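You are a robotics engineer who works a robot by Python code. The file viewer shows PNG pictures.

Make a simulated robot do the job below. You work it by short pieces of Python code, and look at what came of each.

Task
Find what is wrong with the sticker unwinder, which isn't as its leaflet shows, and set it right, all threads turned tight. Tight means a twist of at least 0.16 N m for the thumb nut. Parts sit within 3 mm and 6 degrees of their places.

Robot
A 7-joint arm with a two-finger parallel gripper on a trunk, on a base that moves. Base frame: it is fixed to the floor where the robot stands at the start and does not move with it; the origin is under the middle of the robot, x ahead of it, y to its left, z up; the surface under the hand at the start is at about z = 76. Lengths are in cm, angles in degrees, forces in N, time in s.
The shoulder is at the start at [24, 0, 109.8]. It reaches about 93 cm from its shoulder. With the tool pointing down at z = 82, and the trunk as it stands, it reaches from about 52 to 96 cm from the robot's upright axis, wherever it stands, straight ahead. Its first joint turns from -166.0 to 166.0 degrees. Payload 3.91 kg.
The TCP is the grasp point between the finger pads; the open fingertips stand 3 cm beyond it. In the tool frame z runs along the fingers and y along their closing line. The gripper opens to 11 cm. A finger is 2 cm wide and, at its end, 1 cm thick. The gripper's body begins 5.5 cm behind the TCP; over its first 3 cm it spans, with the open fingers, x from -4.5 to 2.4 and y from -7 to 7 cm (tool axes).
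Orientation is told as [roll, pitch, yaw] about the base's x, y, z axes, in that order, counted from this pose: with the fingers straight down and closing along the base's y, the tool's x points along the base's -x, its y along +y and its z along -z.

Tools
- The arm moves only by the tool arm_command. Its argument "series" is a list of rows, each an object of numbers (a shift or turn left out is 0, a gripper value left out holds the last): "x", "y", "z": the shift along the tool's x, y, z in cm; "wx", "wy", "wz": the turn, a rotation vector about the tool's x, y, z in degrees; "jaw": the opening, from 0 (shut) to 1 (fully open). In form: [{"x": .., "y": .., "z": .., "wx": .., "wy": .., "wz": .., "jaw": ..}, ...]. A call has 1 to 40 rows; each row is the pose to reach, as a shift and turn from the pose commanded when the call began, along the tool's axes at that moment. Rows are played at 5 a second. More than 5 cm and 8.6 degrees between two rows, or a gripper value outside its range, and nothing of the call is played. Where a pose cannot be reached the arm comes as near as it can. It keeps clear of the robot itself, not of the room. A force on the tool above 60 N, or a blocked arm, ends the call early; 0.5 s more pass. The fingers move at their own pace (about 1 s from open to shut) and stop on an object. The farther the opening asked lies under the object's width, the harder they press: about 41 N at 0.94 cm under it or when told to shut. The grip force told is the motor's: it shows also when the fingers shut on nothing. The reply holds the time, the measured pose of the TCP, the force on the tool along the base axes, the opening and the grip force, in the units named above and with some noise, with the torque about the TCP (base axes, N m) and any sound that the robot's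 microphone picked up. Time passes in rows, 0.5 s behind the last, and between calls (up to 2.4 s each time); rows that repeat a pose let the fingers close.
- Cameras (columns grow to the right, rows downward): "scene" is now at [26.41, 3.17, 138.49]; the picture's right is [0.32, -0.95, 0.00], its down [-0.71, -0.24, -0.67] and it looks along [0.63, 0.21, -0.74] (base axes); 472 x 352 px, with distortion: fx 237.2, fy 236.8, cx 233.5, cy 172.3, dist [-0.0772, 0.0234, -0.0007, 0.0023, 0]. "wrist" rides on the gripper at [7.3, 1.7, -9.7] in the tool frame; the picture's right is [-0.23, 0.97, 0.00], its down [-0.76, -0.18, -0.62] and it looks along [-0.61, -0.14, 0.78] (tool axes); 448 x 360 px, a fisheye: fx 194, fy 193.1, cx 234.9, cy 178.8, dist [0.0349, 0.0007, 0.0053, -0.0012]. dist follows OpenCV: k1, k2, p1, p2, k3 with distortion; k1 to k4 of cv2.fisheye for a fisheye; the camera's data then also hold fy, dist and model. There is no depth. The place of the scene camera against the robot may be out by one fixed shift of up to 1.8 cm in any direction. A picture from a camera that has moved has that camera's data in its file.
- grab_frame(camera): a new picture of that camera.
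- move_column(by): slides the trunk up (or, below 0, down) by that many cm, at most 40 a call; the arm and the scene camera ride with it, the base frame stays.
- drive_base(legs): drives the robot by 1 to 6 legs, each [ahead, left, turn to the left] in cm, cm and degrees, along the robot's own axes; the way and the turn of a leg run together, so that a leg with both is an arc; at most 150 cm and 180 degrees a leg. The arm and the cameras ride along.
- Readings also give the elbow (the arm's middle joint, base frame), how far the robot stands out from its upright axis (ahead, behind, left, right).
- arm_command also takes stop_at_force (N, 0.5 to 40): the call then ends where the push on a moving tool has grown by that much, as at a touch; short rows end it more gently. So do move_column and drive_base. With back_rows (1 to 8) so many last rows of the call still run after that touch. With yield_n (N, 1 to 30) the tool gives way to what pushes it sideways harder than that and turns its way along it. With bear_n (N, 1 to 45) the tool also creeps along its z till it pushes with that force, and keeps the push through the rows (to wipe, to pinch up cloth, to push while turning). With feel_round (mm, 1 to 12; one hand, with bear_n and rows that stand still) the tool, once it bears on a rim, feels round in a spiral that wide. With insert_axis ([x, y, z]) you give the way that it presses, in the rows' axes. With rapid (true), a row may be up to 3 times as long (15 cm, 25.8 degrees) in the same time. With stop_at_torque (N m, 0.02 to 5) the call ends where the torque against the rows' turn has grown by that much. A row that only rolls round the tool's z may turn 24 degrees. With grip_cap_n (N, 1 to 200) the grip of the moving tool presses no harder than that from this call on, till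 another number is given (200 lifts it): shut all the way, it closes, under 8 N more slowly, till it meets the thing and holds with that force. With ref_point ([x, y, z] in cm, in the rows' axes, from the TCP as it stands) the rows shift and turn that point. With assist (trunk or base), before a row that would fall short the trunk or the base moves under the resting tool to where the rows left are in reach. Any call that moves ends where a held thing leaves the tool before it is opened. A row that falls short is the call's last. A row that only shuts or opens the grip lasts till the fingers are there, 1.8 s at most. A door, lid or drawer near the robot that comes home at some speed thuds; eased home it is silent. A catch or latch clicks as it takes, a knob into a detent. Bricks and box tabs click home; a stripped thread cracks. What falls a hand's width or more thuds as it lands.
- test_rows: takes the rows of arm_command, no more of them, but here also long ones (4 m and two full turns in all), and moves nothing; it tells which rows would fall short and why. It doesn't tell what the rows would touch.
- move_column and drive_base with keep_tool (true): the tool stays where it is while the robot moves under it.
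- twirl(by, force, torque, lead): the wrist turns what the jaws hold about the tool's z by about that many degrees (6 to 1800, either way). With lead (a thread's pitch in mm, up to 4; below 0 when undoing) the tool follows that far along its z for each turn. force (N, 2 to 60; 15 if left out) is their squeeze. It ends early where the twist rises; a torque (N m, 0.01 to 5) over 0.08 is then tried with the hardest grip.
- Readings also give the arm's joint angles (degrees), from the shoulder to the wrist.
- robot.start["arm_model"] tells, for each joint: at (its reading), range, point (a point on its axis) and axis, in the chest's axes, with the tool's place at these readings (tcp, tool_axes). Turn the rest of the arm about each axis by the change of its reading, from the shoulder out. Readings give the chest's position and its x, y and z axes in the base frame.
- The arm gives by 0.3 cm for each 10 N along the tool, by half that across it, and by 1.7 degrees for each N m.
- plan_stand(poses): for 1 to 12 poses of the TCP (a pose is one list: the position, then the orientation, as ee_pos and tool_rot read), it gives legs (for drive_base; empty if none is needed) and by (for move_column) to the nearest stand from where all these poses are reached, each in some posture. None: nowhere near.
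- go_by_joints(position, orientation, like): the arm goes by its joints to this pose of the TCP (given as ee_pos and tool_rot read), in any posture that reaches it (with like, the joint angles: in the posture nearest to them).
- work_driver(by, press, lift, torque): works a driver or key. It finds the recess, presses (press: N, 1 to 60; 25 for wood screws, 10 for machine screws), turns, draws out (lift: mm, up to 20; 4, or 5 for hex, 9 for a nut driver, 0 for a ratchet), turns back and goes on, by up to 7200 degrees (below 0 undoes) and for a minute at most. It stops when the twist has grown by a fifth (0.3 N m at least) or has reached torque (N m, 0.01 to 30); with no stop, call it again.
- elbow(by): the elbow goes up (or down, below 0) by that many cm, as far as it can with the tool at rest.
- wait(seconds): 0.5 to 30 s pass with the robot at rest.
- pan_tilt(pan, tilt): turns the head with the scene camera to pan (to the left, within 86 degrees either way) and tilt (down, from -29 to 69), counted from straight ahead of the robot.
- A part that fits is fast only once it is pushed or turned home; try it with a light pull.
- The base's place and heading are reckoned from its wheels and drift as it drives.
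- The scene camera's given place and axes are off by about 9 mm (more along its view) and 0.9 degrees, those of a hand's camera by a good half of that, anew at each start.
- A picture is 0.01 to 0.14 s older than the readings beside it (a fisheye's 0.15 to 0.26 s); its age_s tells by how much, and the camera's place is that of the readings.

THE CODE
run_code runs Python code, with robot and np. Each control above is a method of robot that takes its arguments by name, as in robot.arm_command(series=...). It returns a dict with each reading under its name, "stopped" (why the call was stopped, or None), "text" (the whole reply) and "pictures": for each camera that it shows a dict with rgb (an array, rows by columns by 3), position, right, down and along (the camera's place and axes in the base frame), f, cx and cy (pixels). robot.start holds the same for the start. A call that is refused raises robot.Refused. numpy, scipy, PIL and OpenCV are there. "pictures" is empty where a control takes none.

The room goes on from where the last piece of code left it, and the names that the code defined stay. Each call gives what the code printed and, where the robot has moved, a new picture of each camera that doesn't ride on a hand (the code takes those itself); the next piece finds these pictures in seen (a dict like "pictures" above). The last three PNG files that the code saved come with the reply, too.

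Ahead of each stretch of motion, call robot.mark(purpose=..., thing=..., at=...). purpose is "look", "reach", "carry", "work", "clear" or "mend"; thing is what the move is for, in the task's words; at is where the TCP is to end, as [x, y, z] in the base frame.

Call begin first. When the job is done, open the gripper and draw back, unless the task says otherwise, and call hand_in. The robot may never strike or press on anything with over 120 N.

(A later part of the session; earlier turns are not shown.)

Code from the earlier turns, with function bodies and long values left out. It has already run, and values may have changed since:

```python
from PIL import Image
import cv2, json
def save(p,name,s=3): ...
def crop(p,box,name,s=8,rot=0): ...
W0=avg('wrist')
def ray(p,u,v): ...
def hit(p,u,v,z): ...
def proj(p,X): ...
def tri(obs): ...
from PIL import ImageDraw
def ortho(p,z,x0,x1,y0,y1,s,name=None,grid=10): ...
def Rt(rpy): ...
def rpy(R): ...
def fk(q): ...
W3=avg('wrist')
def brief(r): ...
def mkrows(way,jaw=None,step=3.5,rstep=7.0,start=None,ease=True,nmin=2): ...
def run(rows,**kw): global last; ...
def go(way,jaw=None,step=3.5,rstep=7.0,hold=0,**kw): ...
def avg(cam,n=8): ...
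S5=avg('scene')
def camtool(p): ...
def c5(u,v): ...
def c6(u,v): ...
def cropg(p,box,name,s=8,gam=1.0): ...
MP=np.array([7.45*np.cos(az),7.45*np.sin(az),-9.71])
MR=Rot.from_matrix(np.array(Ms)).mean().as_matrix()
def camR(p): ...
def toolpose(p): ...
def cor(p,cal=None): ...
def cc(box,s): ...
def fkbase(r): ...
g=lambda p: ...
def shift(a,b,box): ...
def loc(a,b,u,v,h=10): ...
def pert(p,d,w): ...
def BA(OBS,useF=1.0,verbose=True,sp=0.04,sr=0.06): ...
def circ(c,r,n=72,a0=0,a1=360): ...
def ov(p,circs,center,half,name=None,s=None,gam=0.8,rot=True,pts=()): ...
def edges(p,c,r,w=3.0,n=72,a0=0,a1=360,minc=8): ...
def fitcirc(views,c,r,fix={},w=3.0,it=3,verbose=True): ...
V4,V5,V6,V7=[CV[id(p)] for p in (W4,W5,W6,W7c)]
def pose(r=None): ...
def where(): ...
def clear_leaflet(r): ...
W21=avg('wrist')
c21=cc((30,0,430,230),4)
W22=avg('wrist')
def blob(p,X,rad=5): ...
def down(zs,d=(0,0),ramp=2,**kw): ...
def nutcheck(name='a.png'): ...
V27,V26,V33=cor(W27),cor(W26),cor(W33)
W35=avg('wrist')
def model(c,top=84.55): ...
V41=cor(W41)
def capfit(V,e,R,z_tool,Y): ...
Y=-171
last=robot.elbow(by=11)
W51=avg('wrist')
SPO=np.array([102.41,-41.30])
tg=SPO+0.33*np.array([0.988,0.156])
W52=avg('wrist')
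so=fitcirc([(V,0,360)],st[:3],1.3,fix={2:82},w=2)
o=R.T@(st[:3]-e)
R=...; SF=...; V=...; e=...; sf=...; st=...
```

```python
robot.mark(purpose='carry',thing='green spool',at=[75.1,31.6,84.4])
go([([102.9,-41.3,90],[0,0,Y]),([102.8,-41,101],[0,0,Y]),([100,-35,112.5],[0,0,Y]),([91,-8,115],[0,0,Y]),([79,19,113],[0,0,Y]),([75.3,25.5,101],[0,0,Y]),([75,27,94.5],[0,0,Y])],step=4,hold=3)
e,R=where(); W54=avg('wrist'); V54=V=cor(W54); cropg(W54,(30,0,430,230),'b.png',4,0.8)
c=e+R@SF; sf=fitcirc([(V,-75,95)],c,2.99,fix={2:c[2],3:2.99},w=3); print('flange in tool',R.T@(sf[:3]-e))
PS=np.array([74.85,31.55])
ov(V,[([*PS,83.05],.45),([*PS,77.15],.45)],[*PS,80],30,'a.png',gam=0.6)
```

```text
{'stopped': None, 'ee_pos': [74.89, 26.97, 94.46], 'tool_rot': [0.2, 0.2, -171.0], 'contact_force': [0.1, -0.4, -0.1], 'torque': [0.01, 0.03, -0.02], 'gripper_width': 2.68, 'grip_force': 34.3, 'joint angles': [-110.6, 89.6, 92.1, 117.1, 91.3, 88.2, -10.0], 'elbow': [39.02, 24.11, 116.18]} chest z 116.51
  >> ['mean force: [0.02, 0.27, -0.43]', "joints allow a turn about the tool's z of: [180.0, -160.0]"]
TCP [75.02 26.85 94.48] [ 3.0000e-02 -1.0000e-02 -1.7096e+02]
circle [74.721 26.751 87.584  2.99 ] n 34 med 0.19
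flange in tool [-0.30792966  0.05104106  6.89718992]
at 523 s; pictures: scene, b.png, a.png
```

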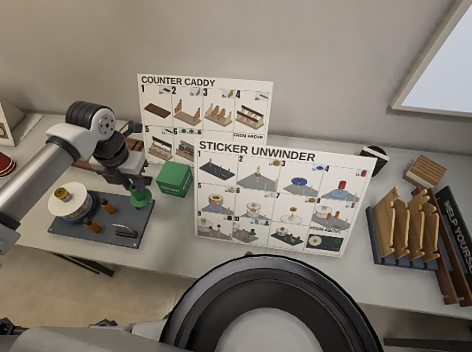

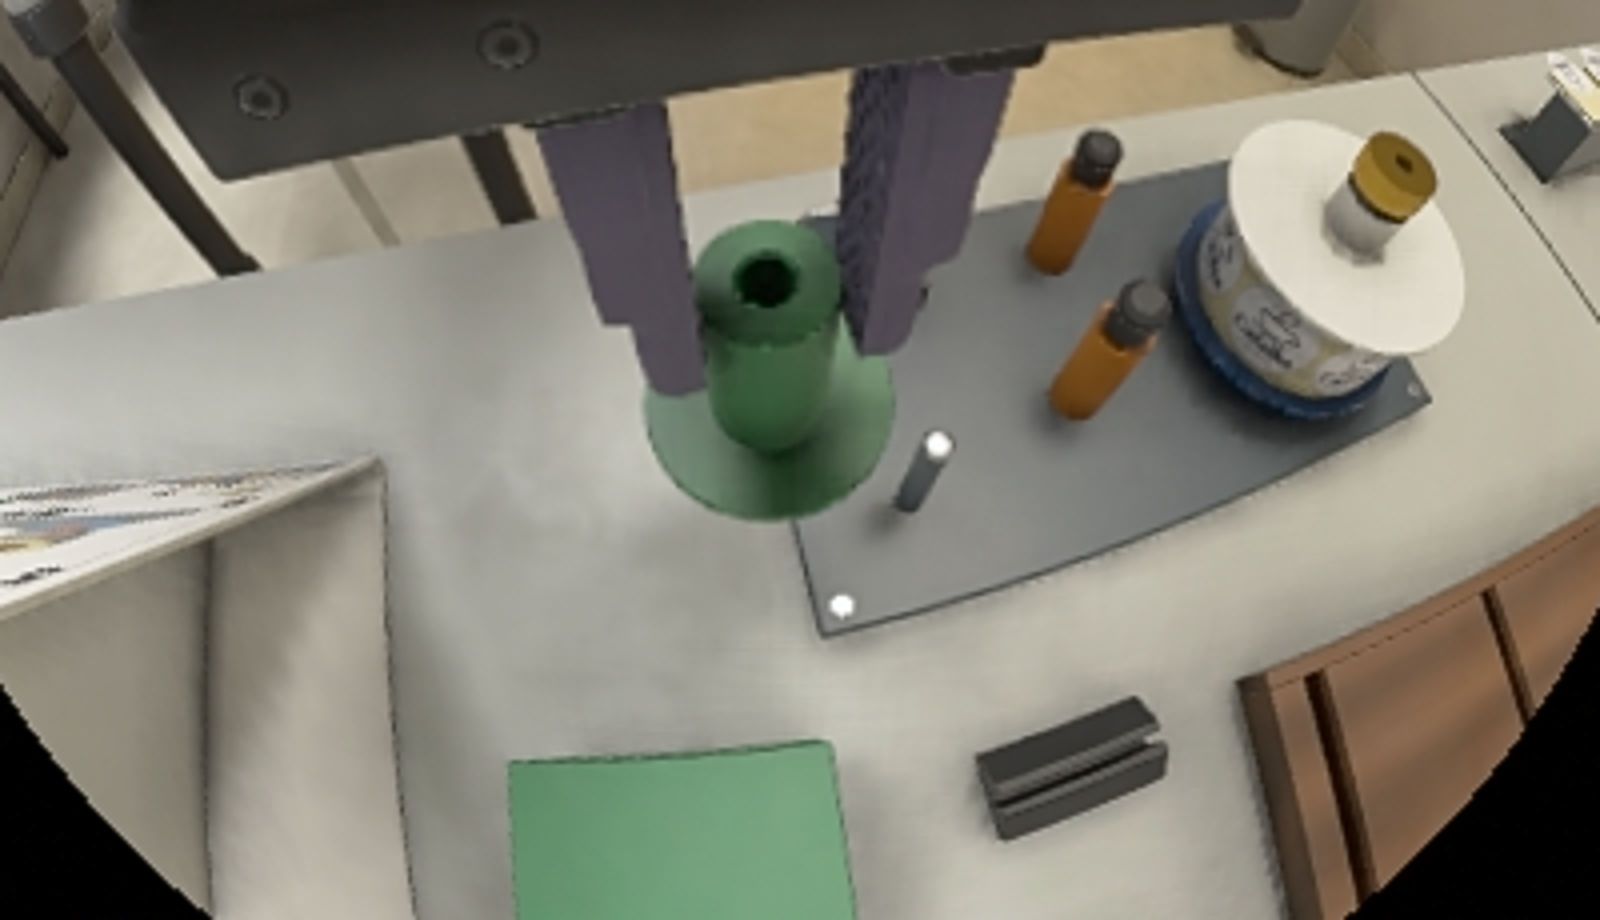

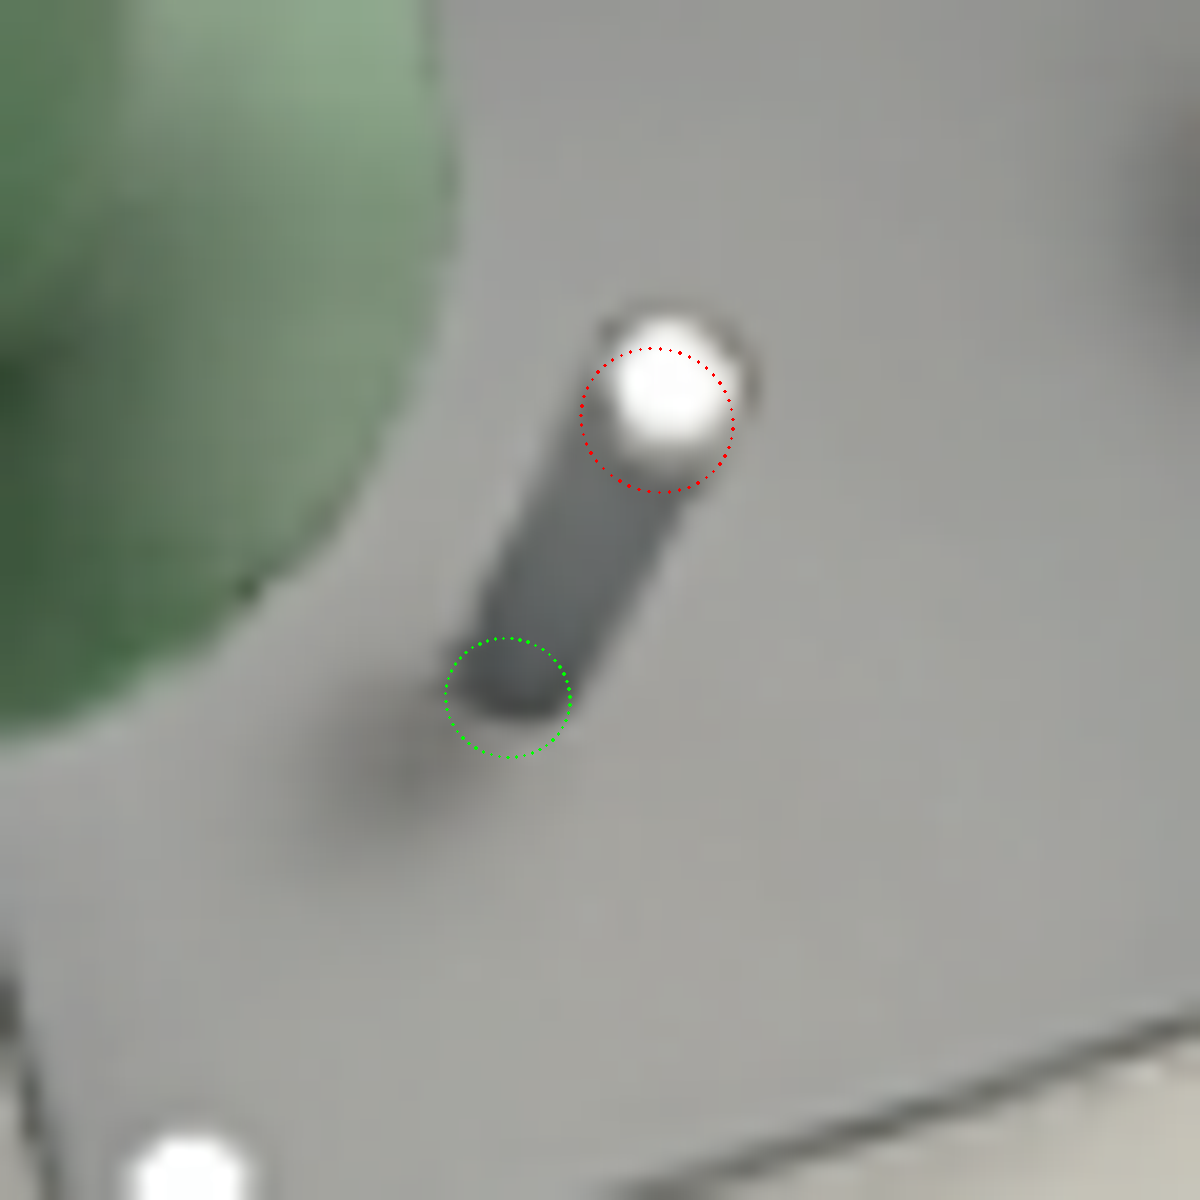

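```python
uv=proj(V,[*PS,80])[0]; u0,v0=int(uv[0]-30),int(uv[1]-30)
top=hit(V,u0+60-672/20-.5,v0+60-380/20-.5,83.05); foot=hit(V,u0+60-516/20-.5,v0+60-662/20-.5,77.15); print(top,foot)
scr0=blob(V,[78.3,28.4,77.2],6); print('screw',scr0)
PS=(top[:2]+foot[:2])/2
SF=np.array([-0.29,0.06,6.9])
tg=PS-(Rt([0,0,Y])@SF)[:2]
go([([tg[0],tg[1]-1,93],[0,0,Y]),([*tg,91.3],[0,0,Y])],step=1.6,hold=3)
e,R=where(); W55=avg('wrist'); V=cor(W55)
scr1=blob(V,scr0,6); print('screw',scr1,'shift',scr1-scr0)
d=PS+(scr1-scr0)[:2]-(e+R@SF)[:2]; print('pin - spool',d)
cropg(W55,(30,0,430,230),'b.png',4,0.8)
```

```text
[74.61133322 31.67722809 83.05      ] [74.58929033 31.64466724 77.15      ]
screw [78.18231164 28.93402046 77.2       ]
{'stopped': None, 'ee_pos': [74.81, 31.79, 91.2], 'tool_rot': [0.2, 0.1, -171.0], 'contact_force': [0.3, 1.2, -0.2], 'torque': [-0.02, -0.01, 0.0], 'gripper_width': 2.68, 'grip_force': 32.7, 'joint angles': [-109.5, 87.5, 95.4, 108.1, 93.9, 85.6, -2.4], 'elbow': [39.58, 24.18, 114.53]} chest z 116.51
  >> ['mean force: [0.3, -0.2, -0.33]', "joints allow a turn about the tool's z of: [170.0, -170.0]"]
TCP [74.88 31.81 91.21] [ 1.5000e-01  1.0000e-02 -1.7089e+02]
screw [78.23846726 28.92052866 77.2       ] shift [ 0.05615562 -0.0134918   0.        ]
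pin - spool [ 0.04563209 -0.03724382]
at 525 s; pictures: scene, b.png
```

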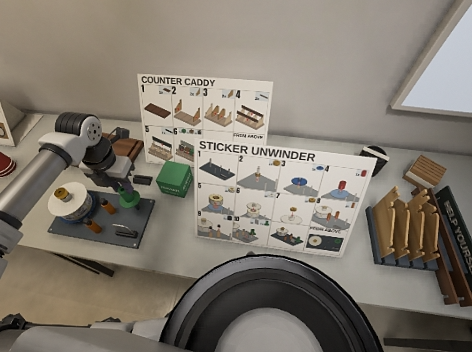

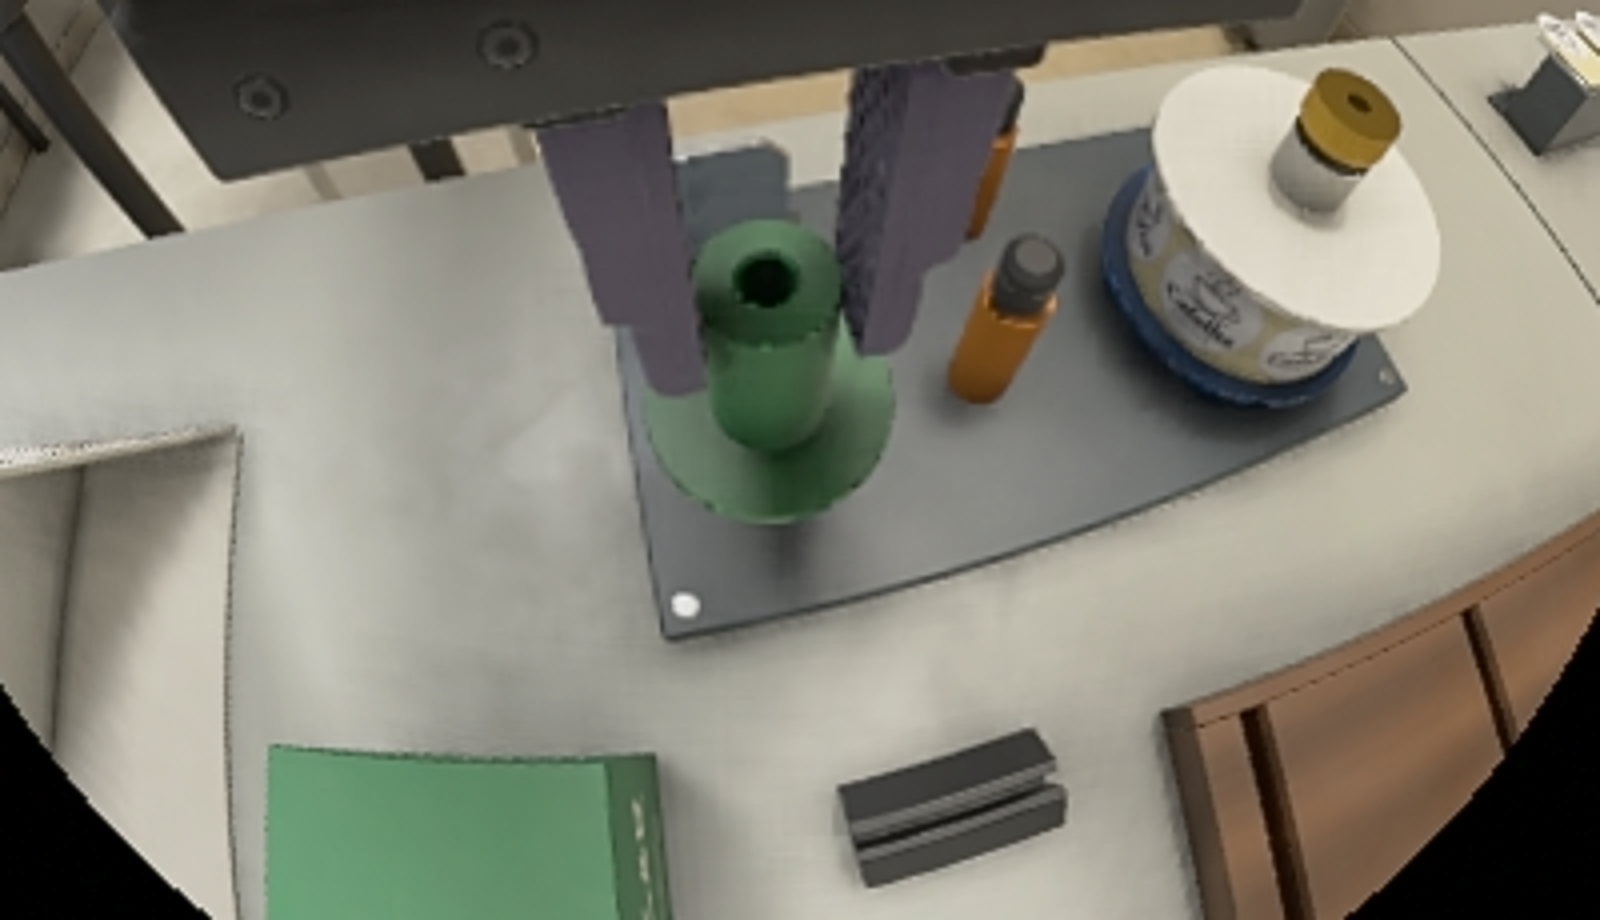

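```python
down([0.15,0.4,0.7,1.0,1.3,1.6,2.0,2.5,3.0,3.5,4.0,4.5,5.0,5.5,6.0,6.4,6.7,7.0,7.3,7.6],d=(0.04,-0.03),stop_at_force=6)
e,R=where(); W56=avg('wrist'); V=cor(W56); print('spool bottom',e+R@[-0.29,0.06,7.2])
cropg(W56,(30,0,430,230),'b.png',4,0.8)
```

```text
{'stopped': "stopped in row 19: the force on the tool changed by as much as was asked; the commanded pose now lies on the row's line, as far along as the tool got", 'ee_pos': [74.97, 31.87, 84.61], 'tool_rot': [0.2, 0.2, -171.0], 'contact_force': [-0.3, 0.0, 0.4], 'torque': [0.08, 0.03, -0.02], 'gripper_width': 2.68, 'grip_force': 33.7, 'joint angles': [-108.7, 82.0, 101.3, 105.4, 100.7, 81.3, -1.9], 'elbow': [40.28, 23.77, 111.07]} chest z 116.66
  >> ["joints allow a turn about the tool's z of: [170.0, -180.0]", "stopped in row 19: the force on the tool changed by as much as was asked; the commanded pose now lies on the row's line, as far along as the tool got"]
TCP [75.03 31.73 84.73] [ 1.0000e-02  1.1000e-01 -1.7086e+02]
spool bottom [74.76340432 31.6254357  77.52576081]
at 529 s; pictures: scene, b.png
```

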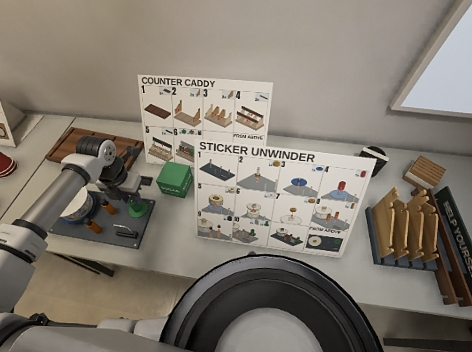

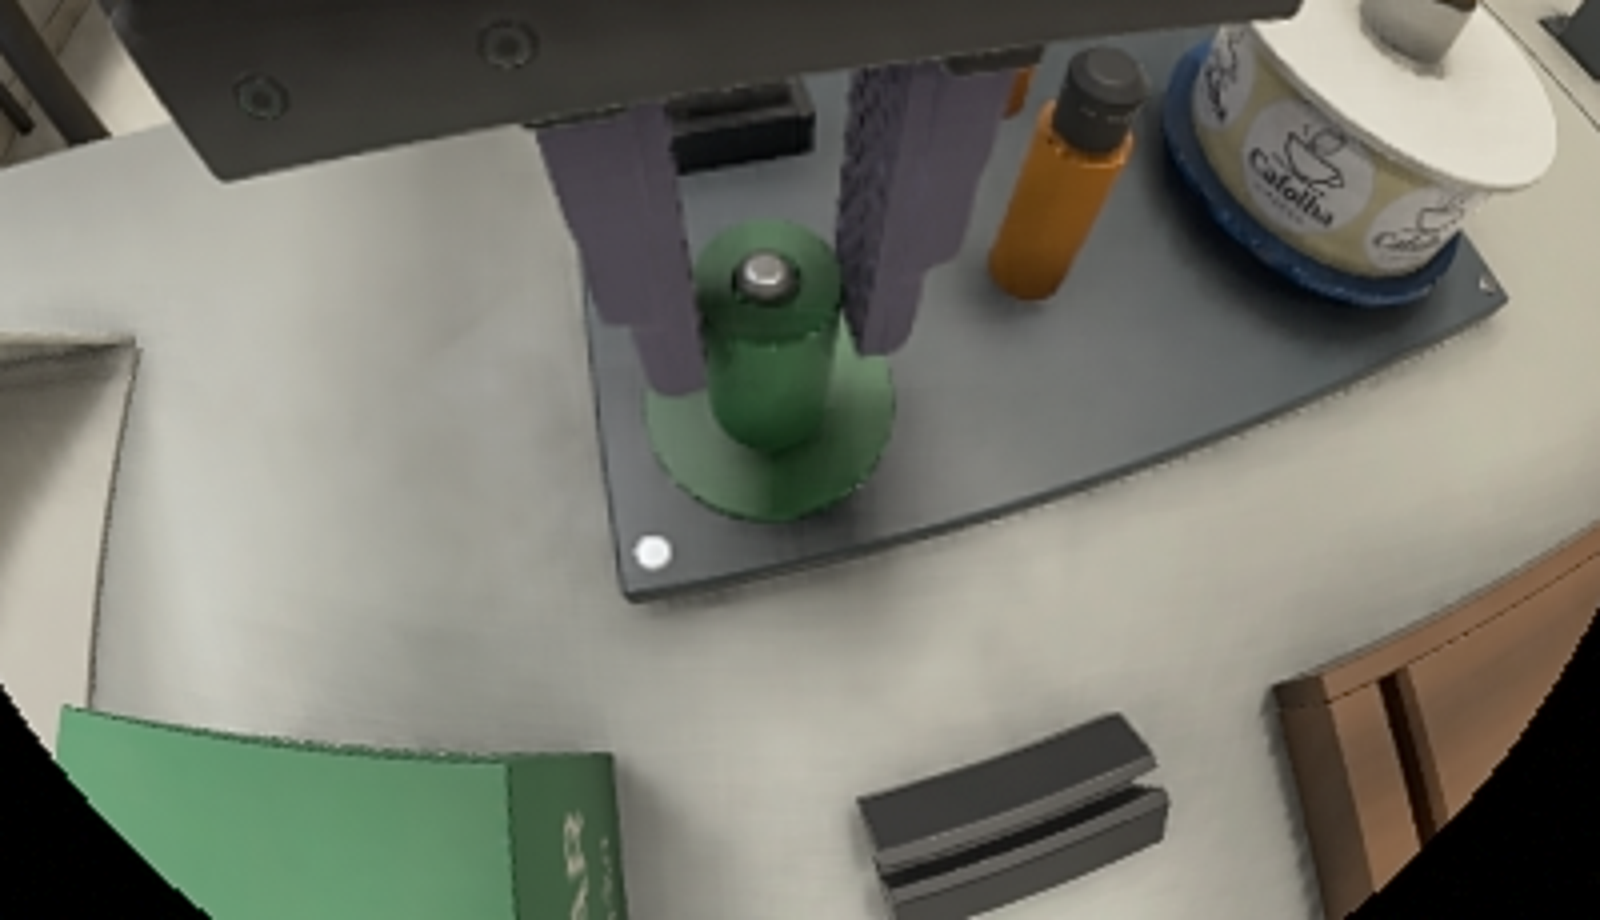

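```python
robot.mark(purpose='clear',thing='green spool',at=[73,30,101])
run([dict(z=0.1),dict(z=0.1,jaw=0.45)])
W57=avg('wrist'); V57=cor(W57); e,R=toolpose(W57)
sf=fitcirc([(V57,-85,105)],[74.7,31.65,77.7],2.99,fix={3:2.99},w=3)
go([([75,31.7,90],[0,0,Y]),([73,30,101],[0,0,Y])],jaw=None,step=3.2,hold=0)
rows=[dict(jaw=1.0)]
run(rows)
e,R=where(); W58=avg('wrist',12); V58=cor(W58); cropg(W58,(30,0,430,230),'b.png',4,0.8)
S7=avg('scene',12); crop(S7,(40,170,165,255),'a.png',11); crop(S7,(190,135,380,262),'c.png',8)
```

```text
{'stopped': None, 'ee_pos': [74.96, 32.07, 84.52], 'tool_rot': [0.2, 0.1, -171.0], 'contact_force': [0.0, -0.3, -0.3], 'torque': [0.01, 0.01, 0.0], 'gripper_width': 4.98, 'grip_force': 0.0, 'joint angles': [-108.7, 82.0, 101.4, 105.2, 100.8, 81.2, -1.7], 'elbow': [40.28, 23.77, 111.07]} chest z 116.66
  >> ["joints allow a turn about the tool's z of: [170.0, -180.0]"]
circle [74.661 31.624 77.884  2.99 ] n 30 med 0.17
{'stopped': None, 'ee_pos': [72.88, 30.22, 100.84], 'tool_rot': [0.0, 0.1, -171.3], 'contact_force': [0.0, -0.8, -0.1], 'torque': [0.02, -0.01, -0.02], 'gripper_width': 4.98, 'grip_force': 0.0, 'joint angles': [-113.1, 94.9, 85.1, 112.8, 83.6, 92.5, -3.1], 'elbow': [37.51, 23.15, 119.53]} chest z 116.05
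  >> ["joints allow a turn about the tool's z of: [170.0, -170.0]"]
{'stopped': None, 'ee_pos': [72.89, 30.21, 100.85], 'tool_rot': [0.0, 0.1, -171.4], 'contact_force': [0.0, 0.0, 0.6], 'torque': [0.02, -0.02, 0.03], 'gripper_width': 11.01, 'grip_force': 0.1, 'joint angles': [-113.1, 94.9, 85.1, 112.9, 83.6, 92.5, -3.1], 'elbow': [37.57, 23.32, 119.48]} chest z 116.05
  >> ['mean force: [-0.06, -0.06, 0.02]', "joints allow a turn about the tool's z of: [170.0, -170.0]"]
TCP [ 73.06  30.21 100.94] [-6.0000e-02  1.7000e-01 -1.7135e+02]
at 534 s; pictures: scene, b.png, a.png, c.png
```

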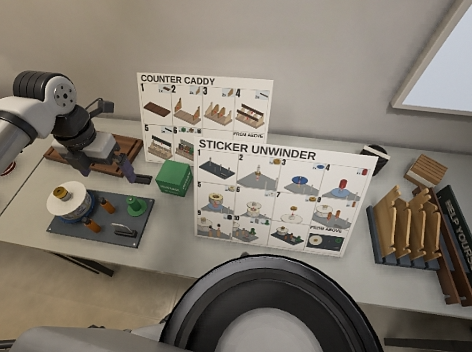

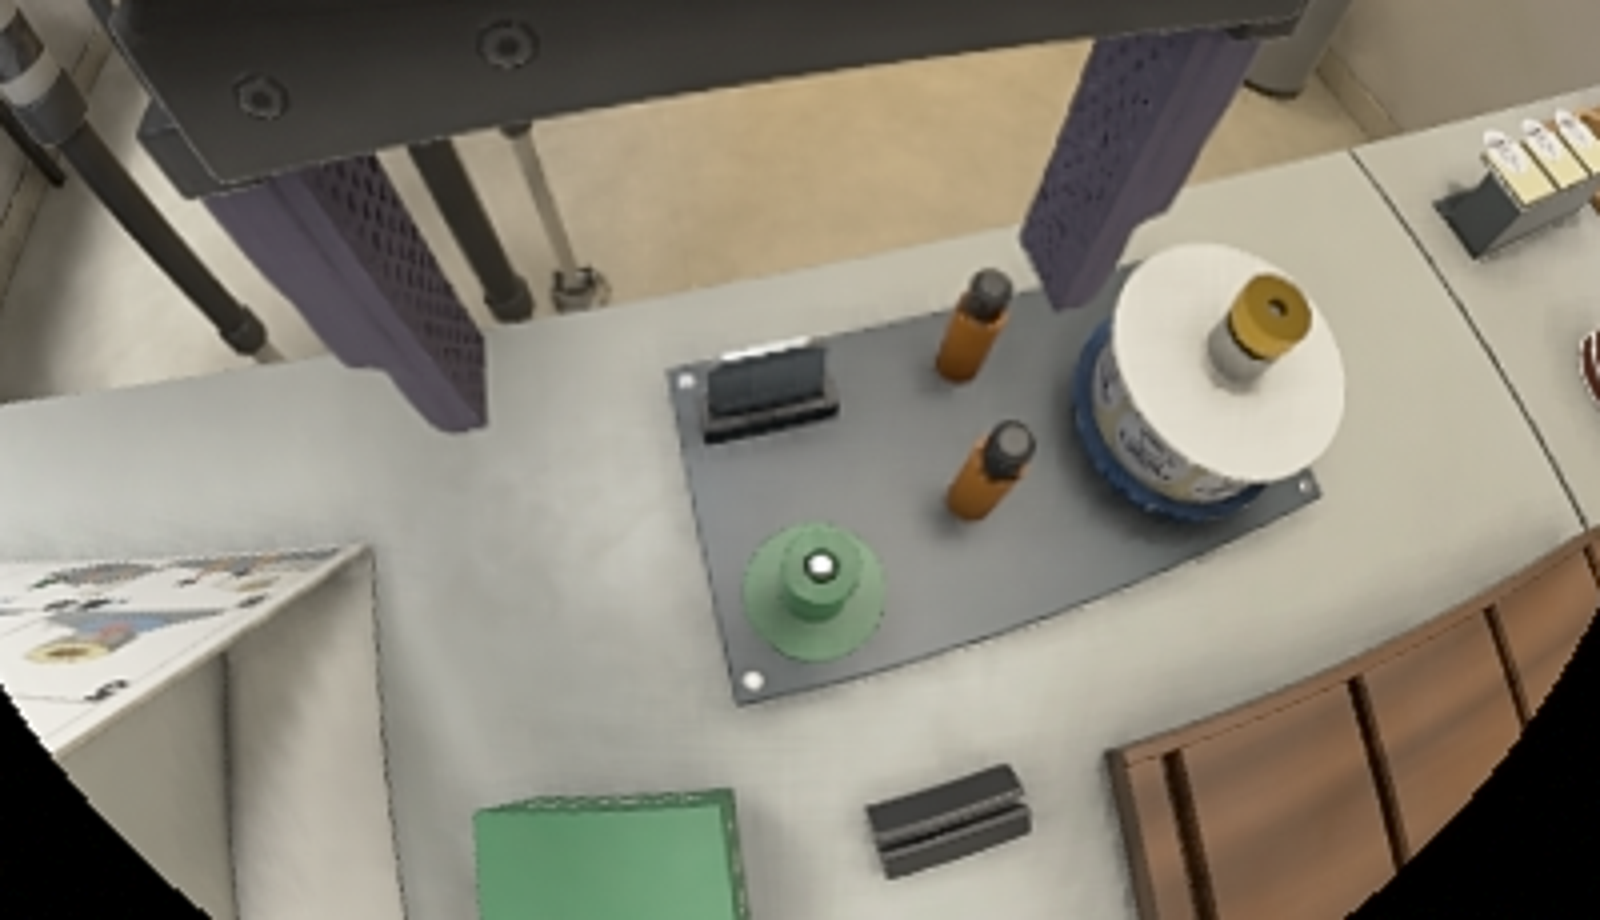

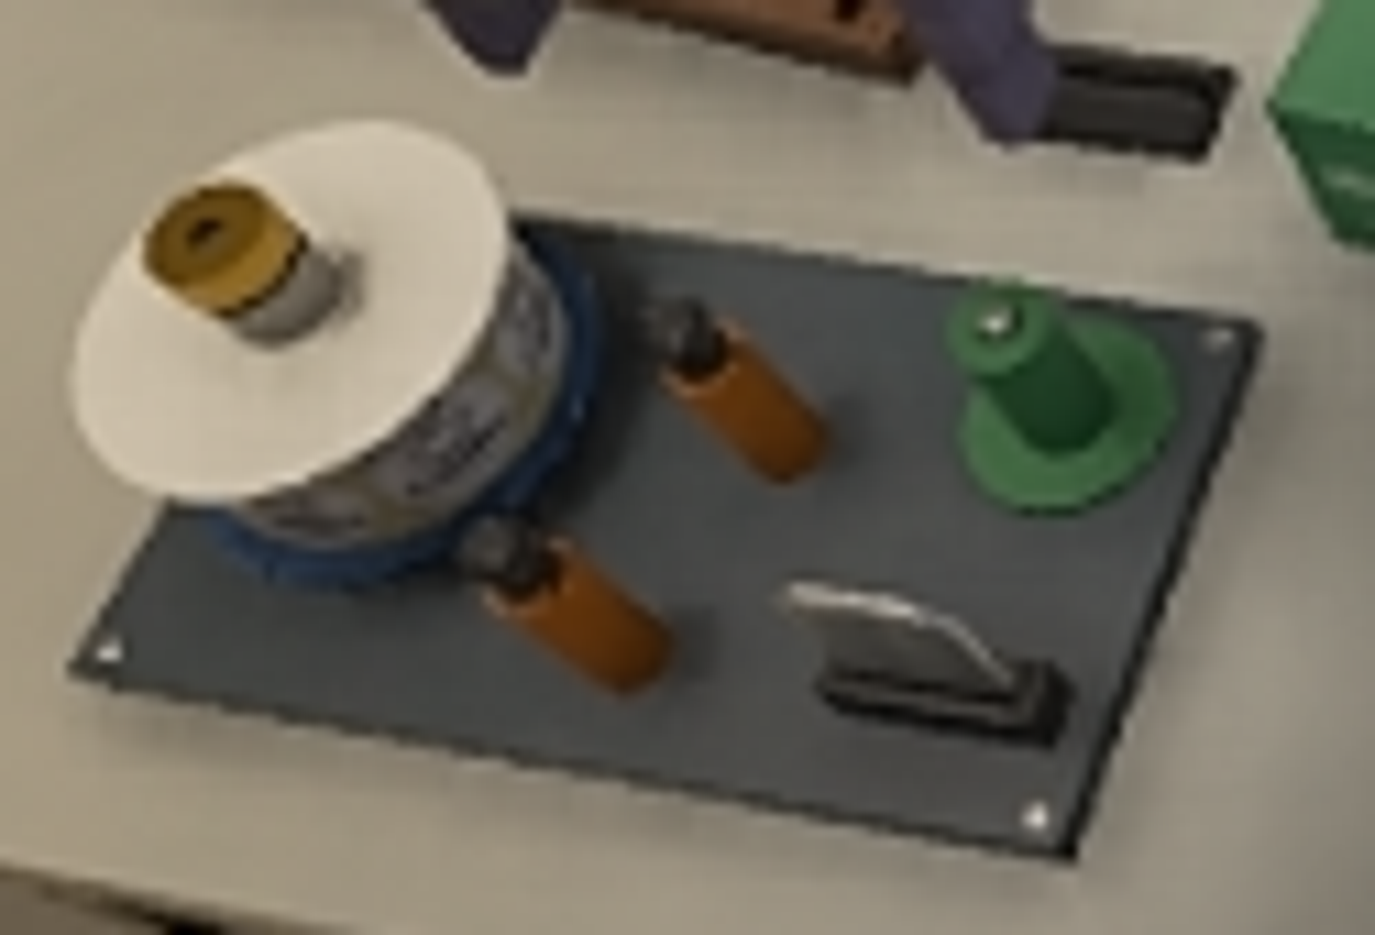

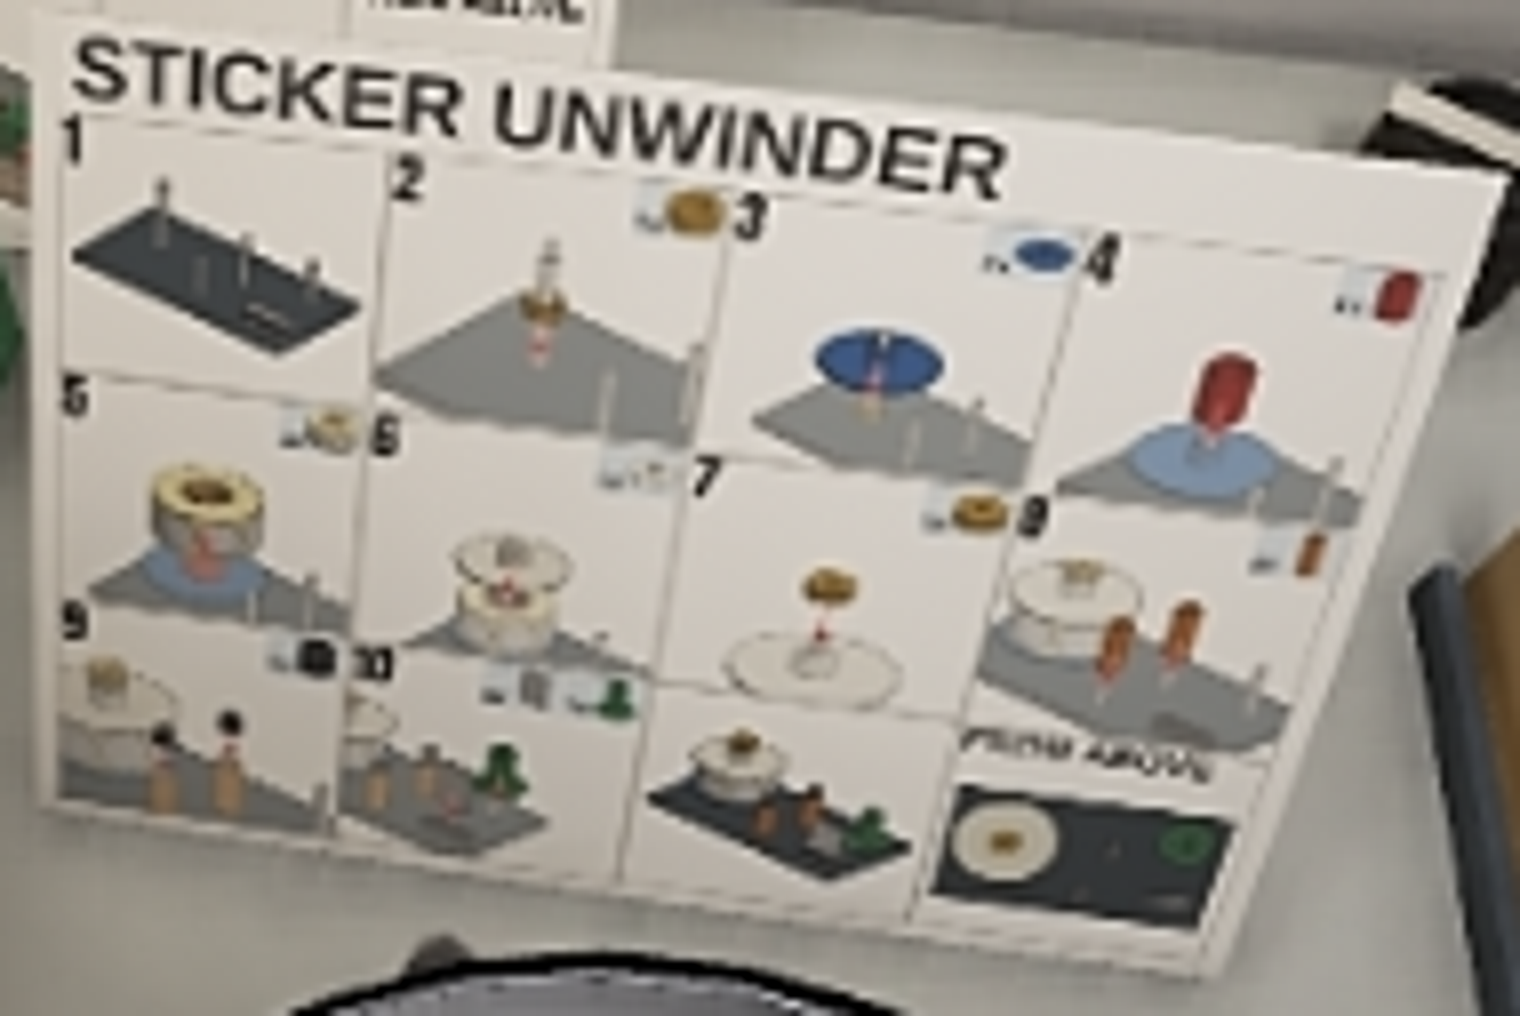

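```python
print('capF',tri([(V58,*c21(991,286)),(V54,*c21(1101,148))]))
print('capB',tri([(V58,*c21(1013,438)),(V54,*c21(1145,300)),(V57,*c21(1107,68))]))
sp=fitcirc([(V58,0,360),(V57,-85,105)],[74.66,31.62,77.7],2.99,w=3)
# leaflet plane, rectified
BL=np.array([72.4,10.7,76.2]);BR=np.array([79.0,-31.2,76.2]);TL=np.array([86.6,12.7,102.6])
def rect(p,s,box):
    ex=(BR-BL)/np.linalg.norm(BR-BL); ey=TL-BL; ey-=ex*(ey@ex); ey/=np.linalg.norm(ey)
    A,B=np.meshgrid(np.arange(box[0],box[2],1/s),np.arange(box[3],box[1],-1/s))
    uv=proj(p,BL+A.reshape(-1,1)*ex+B.reshape(-1,1)*ey).astype(np.float32)
    return Image.fromarray(cv2.remap(p['rgb'],uv[:,0].reshape(A.shape),uv[:,1].reshape(A.shape),cv2.INTER_LANCZOS4))
ims=[rect(p,30,(9,-1,33,11)) for p in (cor(W0),cor(W3),V5,V41,S7,S5)]
M=Image.new('RGB',(1440,1080))
for i,im in enumerate(ims): M.paste(im,(720*(i%2),360*(i//2)))
M.save('a.png')
ims=[ov(Vv,[],[66.5,29.8,80],35,s=8,gam=0.7) for Vv in (cor(W21),cor(W22),V26,cor(W35),V58,cor(W55))]
M=Image.new('RGB',(1680,1120))
for i,im in enumerate(ims): M.paste(im,(560*(i%3),560*(i//3)))
M.save('b.png')
```

```text
capF (array([64.0502813 , 40.02208081, 83.7904227 ]), [array([-0.04, -0.03]), array([0.05, 0.04])])
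capB (array([71.05517173, 39.07102256, 84.40000971]), [array([ 0.63, -0.15]), array([-0.24,  0.61]), array([-0.76, -0.64])])
circle [74.938 31.636 78.458  2.861] n 86 med 0.48
at 534 s; pictures: a.png, b.png
```

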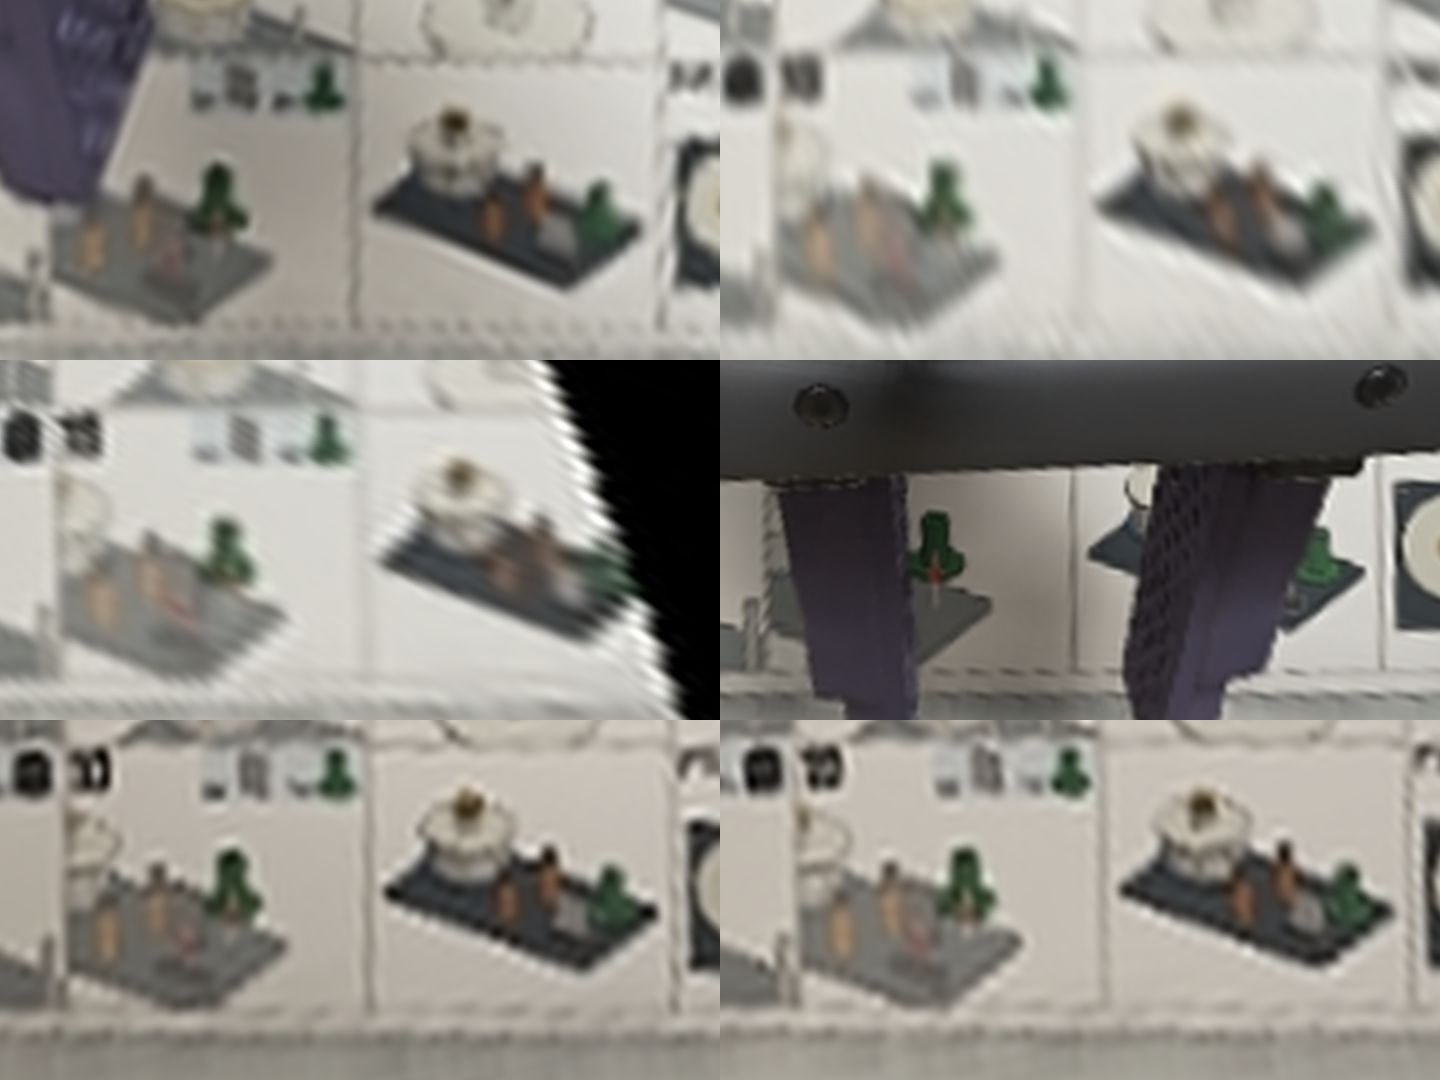

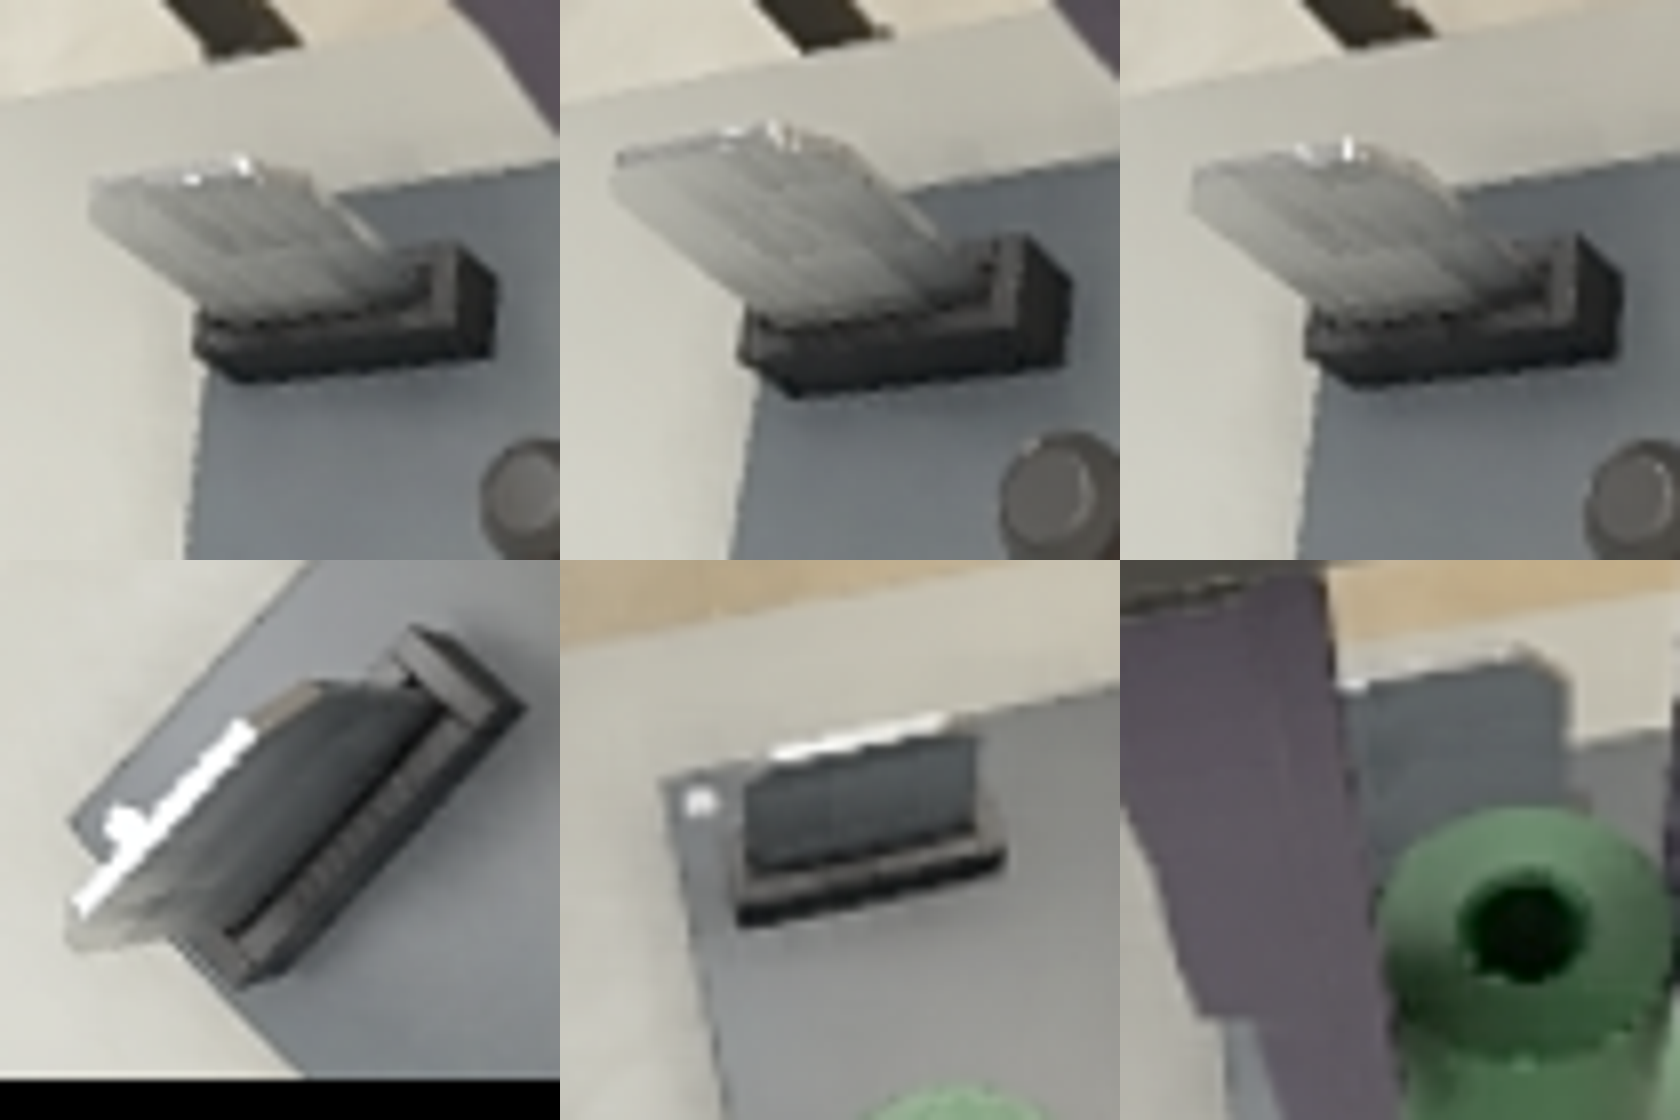

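```python
ims=[rect(p,36,(10,17,43,29)) for p in (V4,cor(W3),S7)]
M=Image.new('RGB',(1188,1296))
for i,im in enumerate(ims): M.paste(im,(0,432*i))
M.save('a.png')
ex=(BR-BL)/np.linalg.norm(BR-BL); ey=TL-BL; ey-=ex*(ey@ex); ey/=np.linalg.norm(ey)
pts=np.array([BL+17.2*ex+9.2*ey,BL+15*ex+4*ey,BL+28*ex+4.3*ey]); print(pts)
def virt(e,Y):
    R=Rt([0,0,Y]); q=dict(W58); q['position']=np.array(e)+R@MP; q['right'],q['down'],q['along']=(R@MR).T; return cor(q)
im=Image.fromarray(W58['rgb']).resize((1344,1080)); d=ImageDraw.Draw(im)
for col,(e_,Y_) in zip(['red','lime','blue','magenta'],[((73,-9,91),70),((73,-11,91),55),((74,-11,91),40),((74,-10,91),20)]):
    v=virt(e_,Y_); uv=proj(v,pts)*3; print(col,np.linalg.norm(pts-v['position'],axis=1).round(1))
    for i,(x,y) in enumerate(uv): d.ellipse([x-14,y-14,x+14,y+14],outline=col,width=3); d.text((x-3,y-5),str(i),fill=col)
im.save('b.png')
```

```text
[[ 79.41368723  -5.60729353  84.28457601]
 [ 76.6198071   -3.82025381  79.71503305]
 [ 78.78403516 -16.63963825  79.97866053]]
red [21.7 25.1 23.1]
lime [22.8 25.9 23.7]
blue [22.1 25.3 23.8]
magenta [21.5 24.4 24.7]
at 534 s; pictures: a.png, b.png
```

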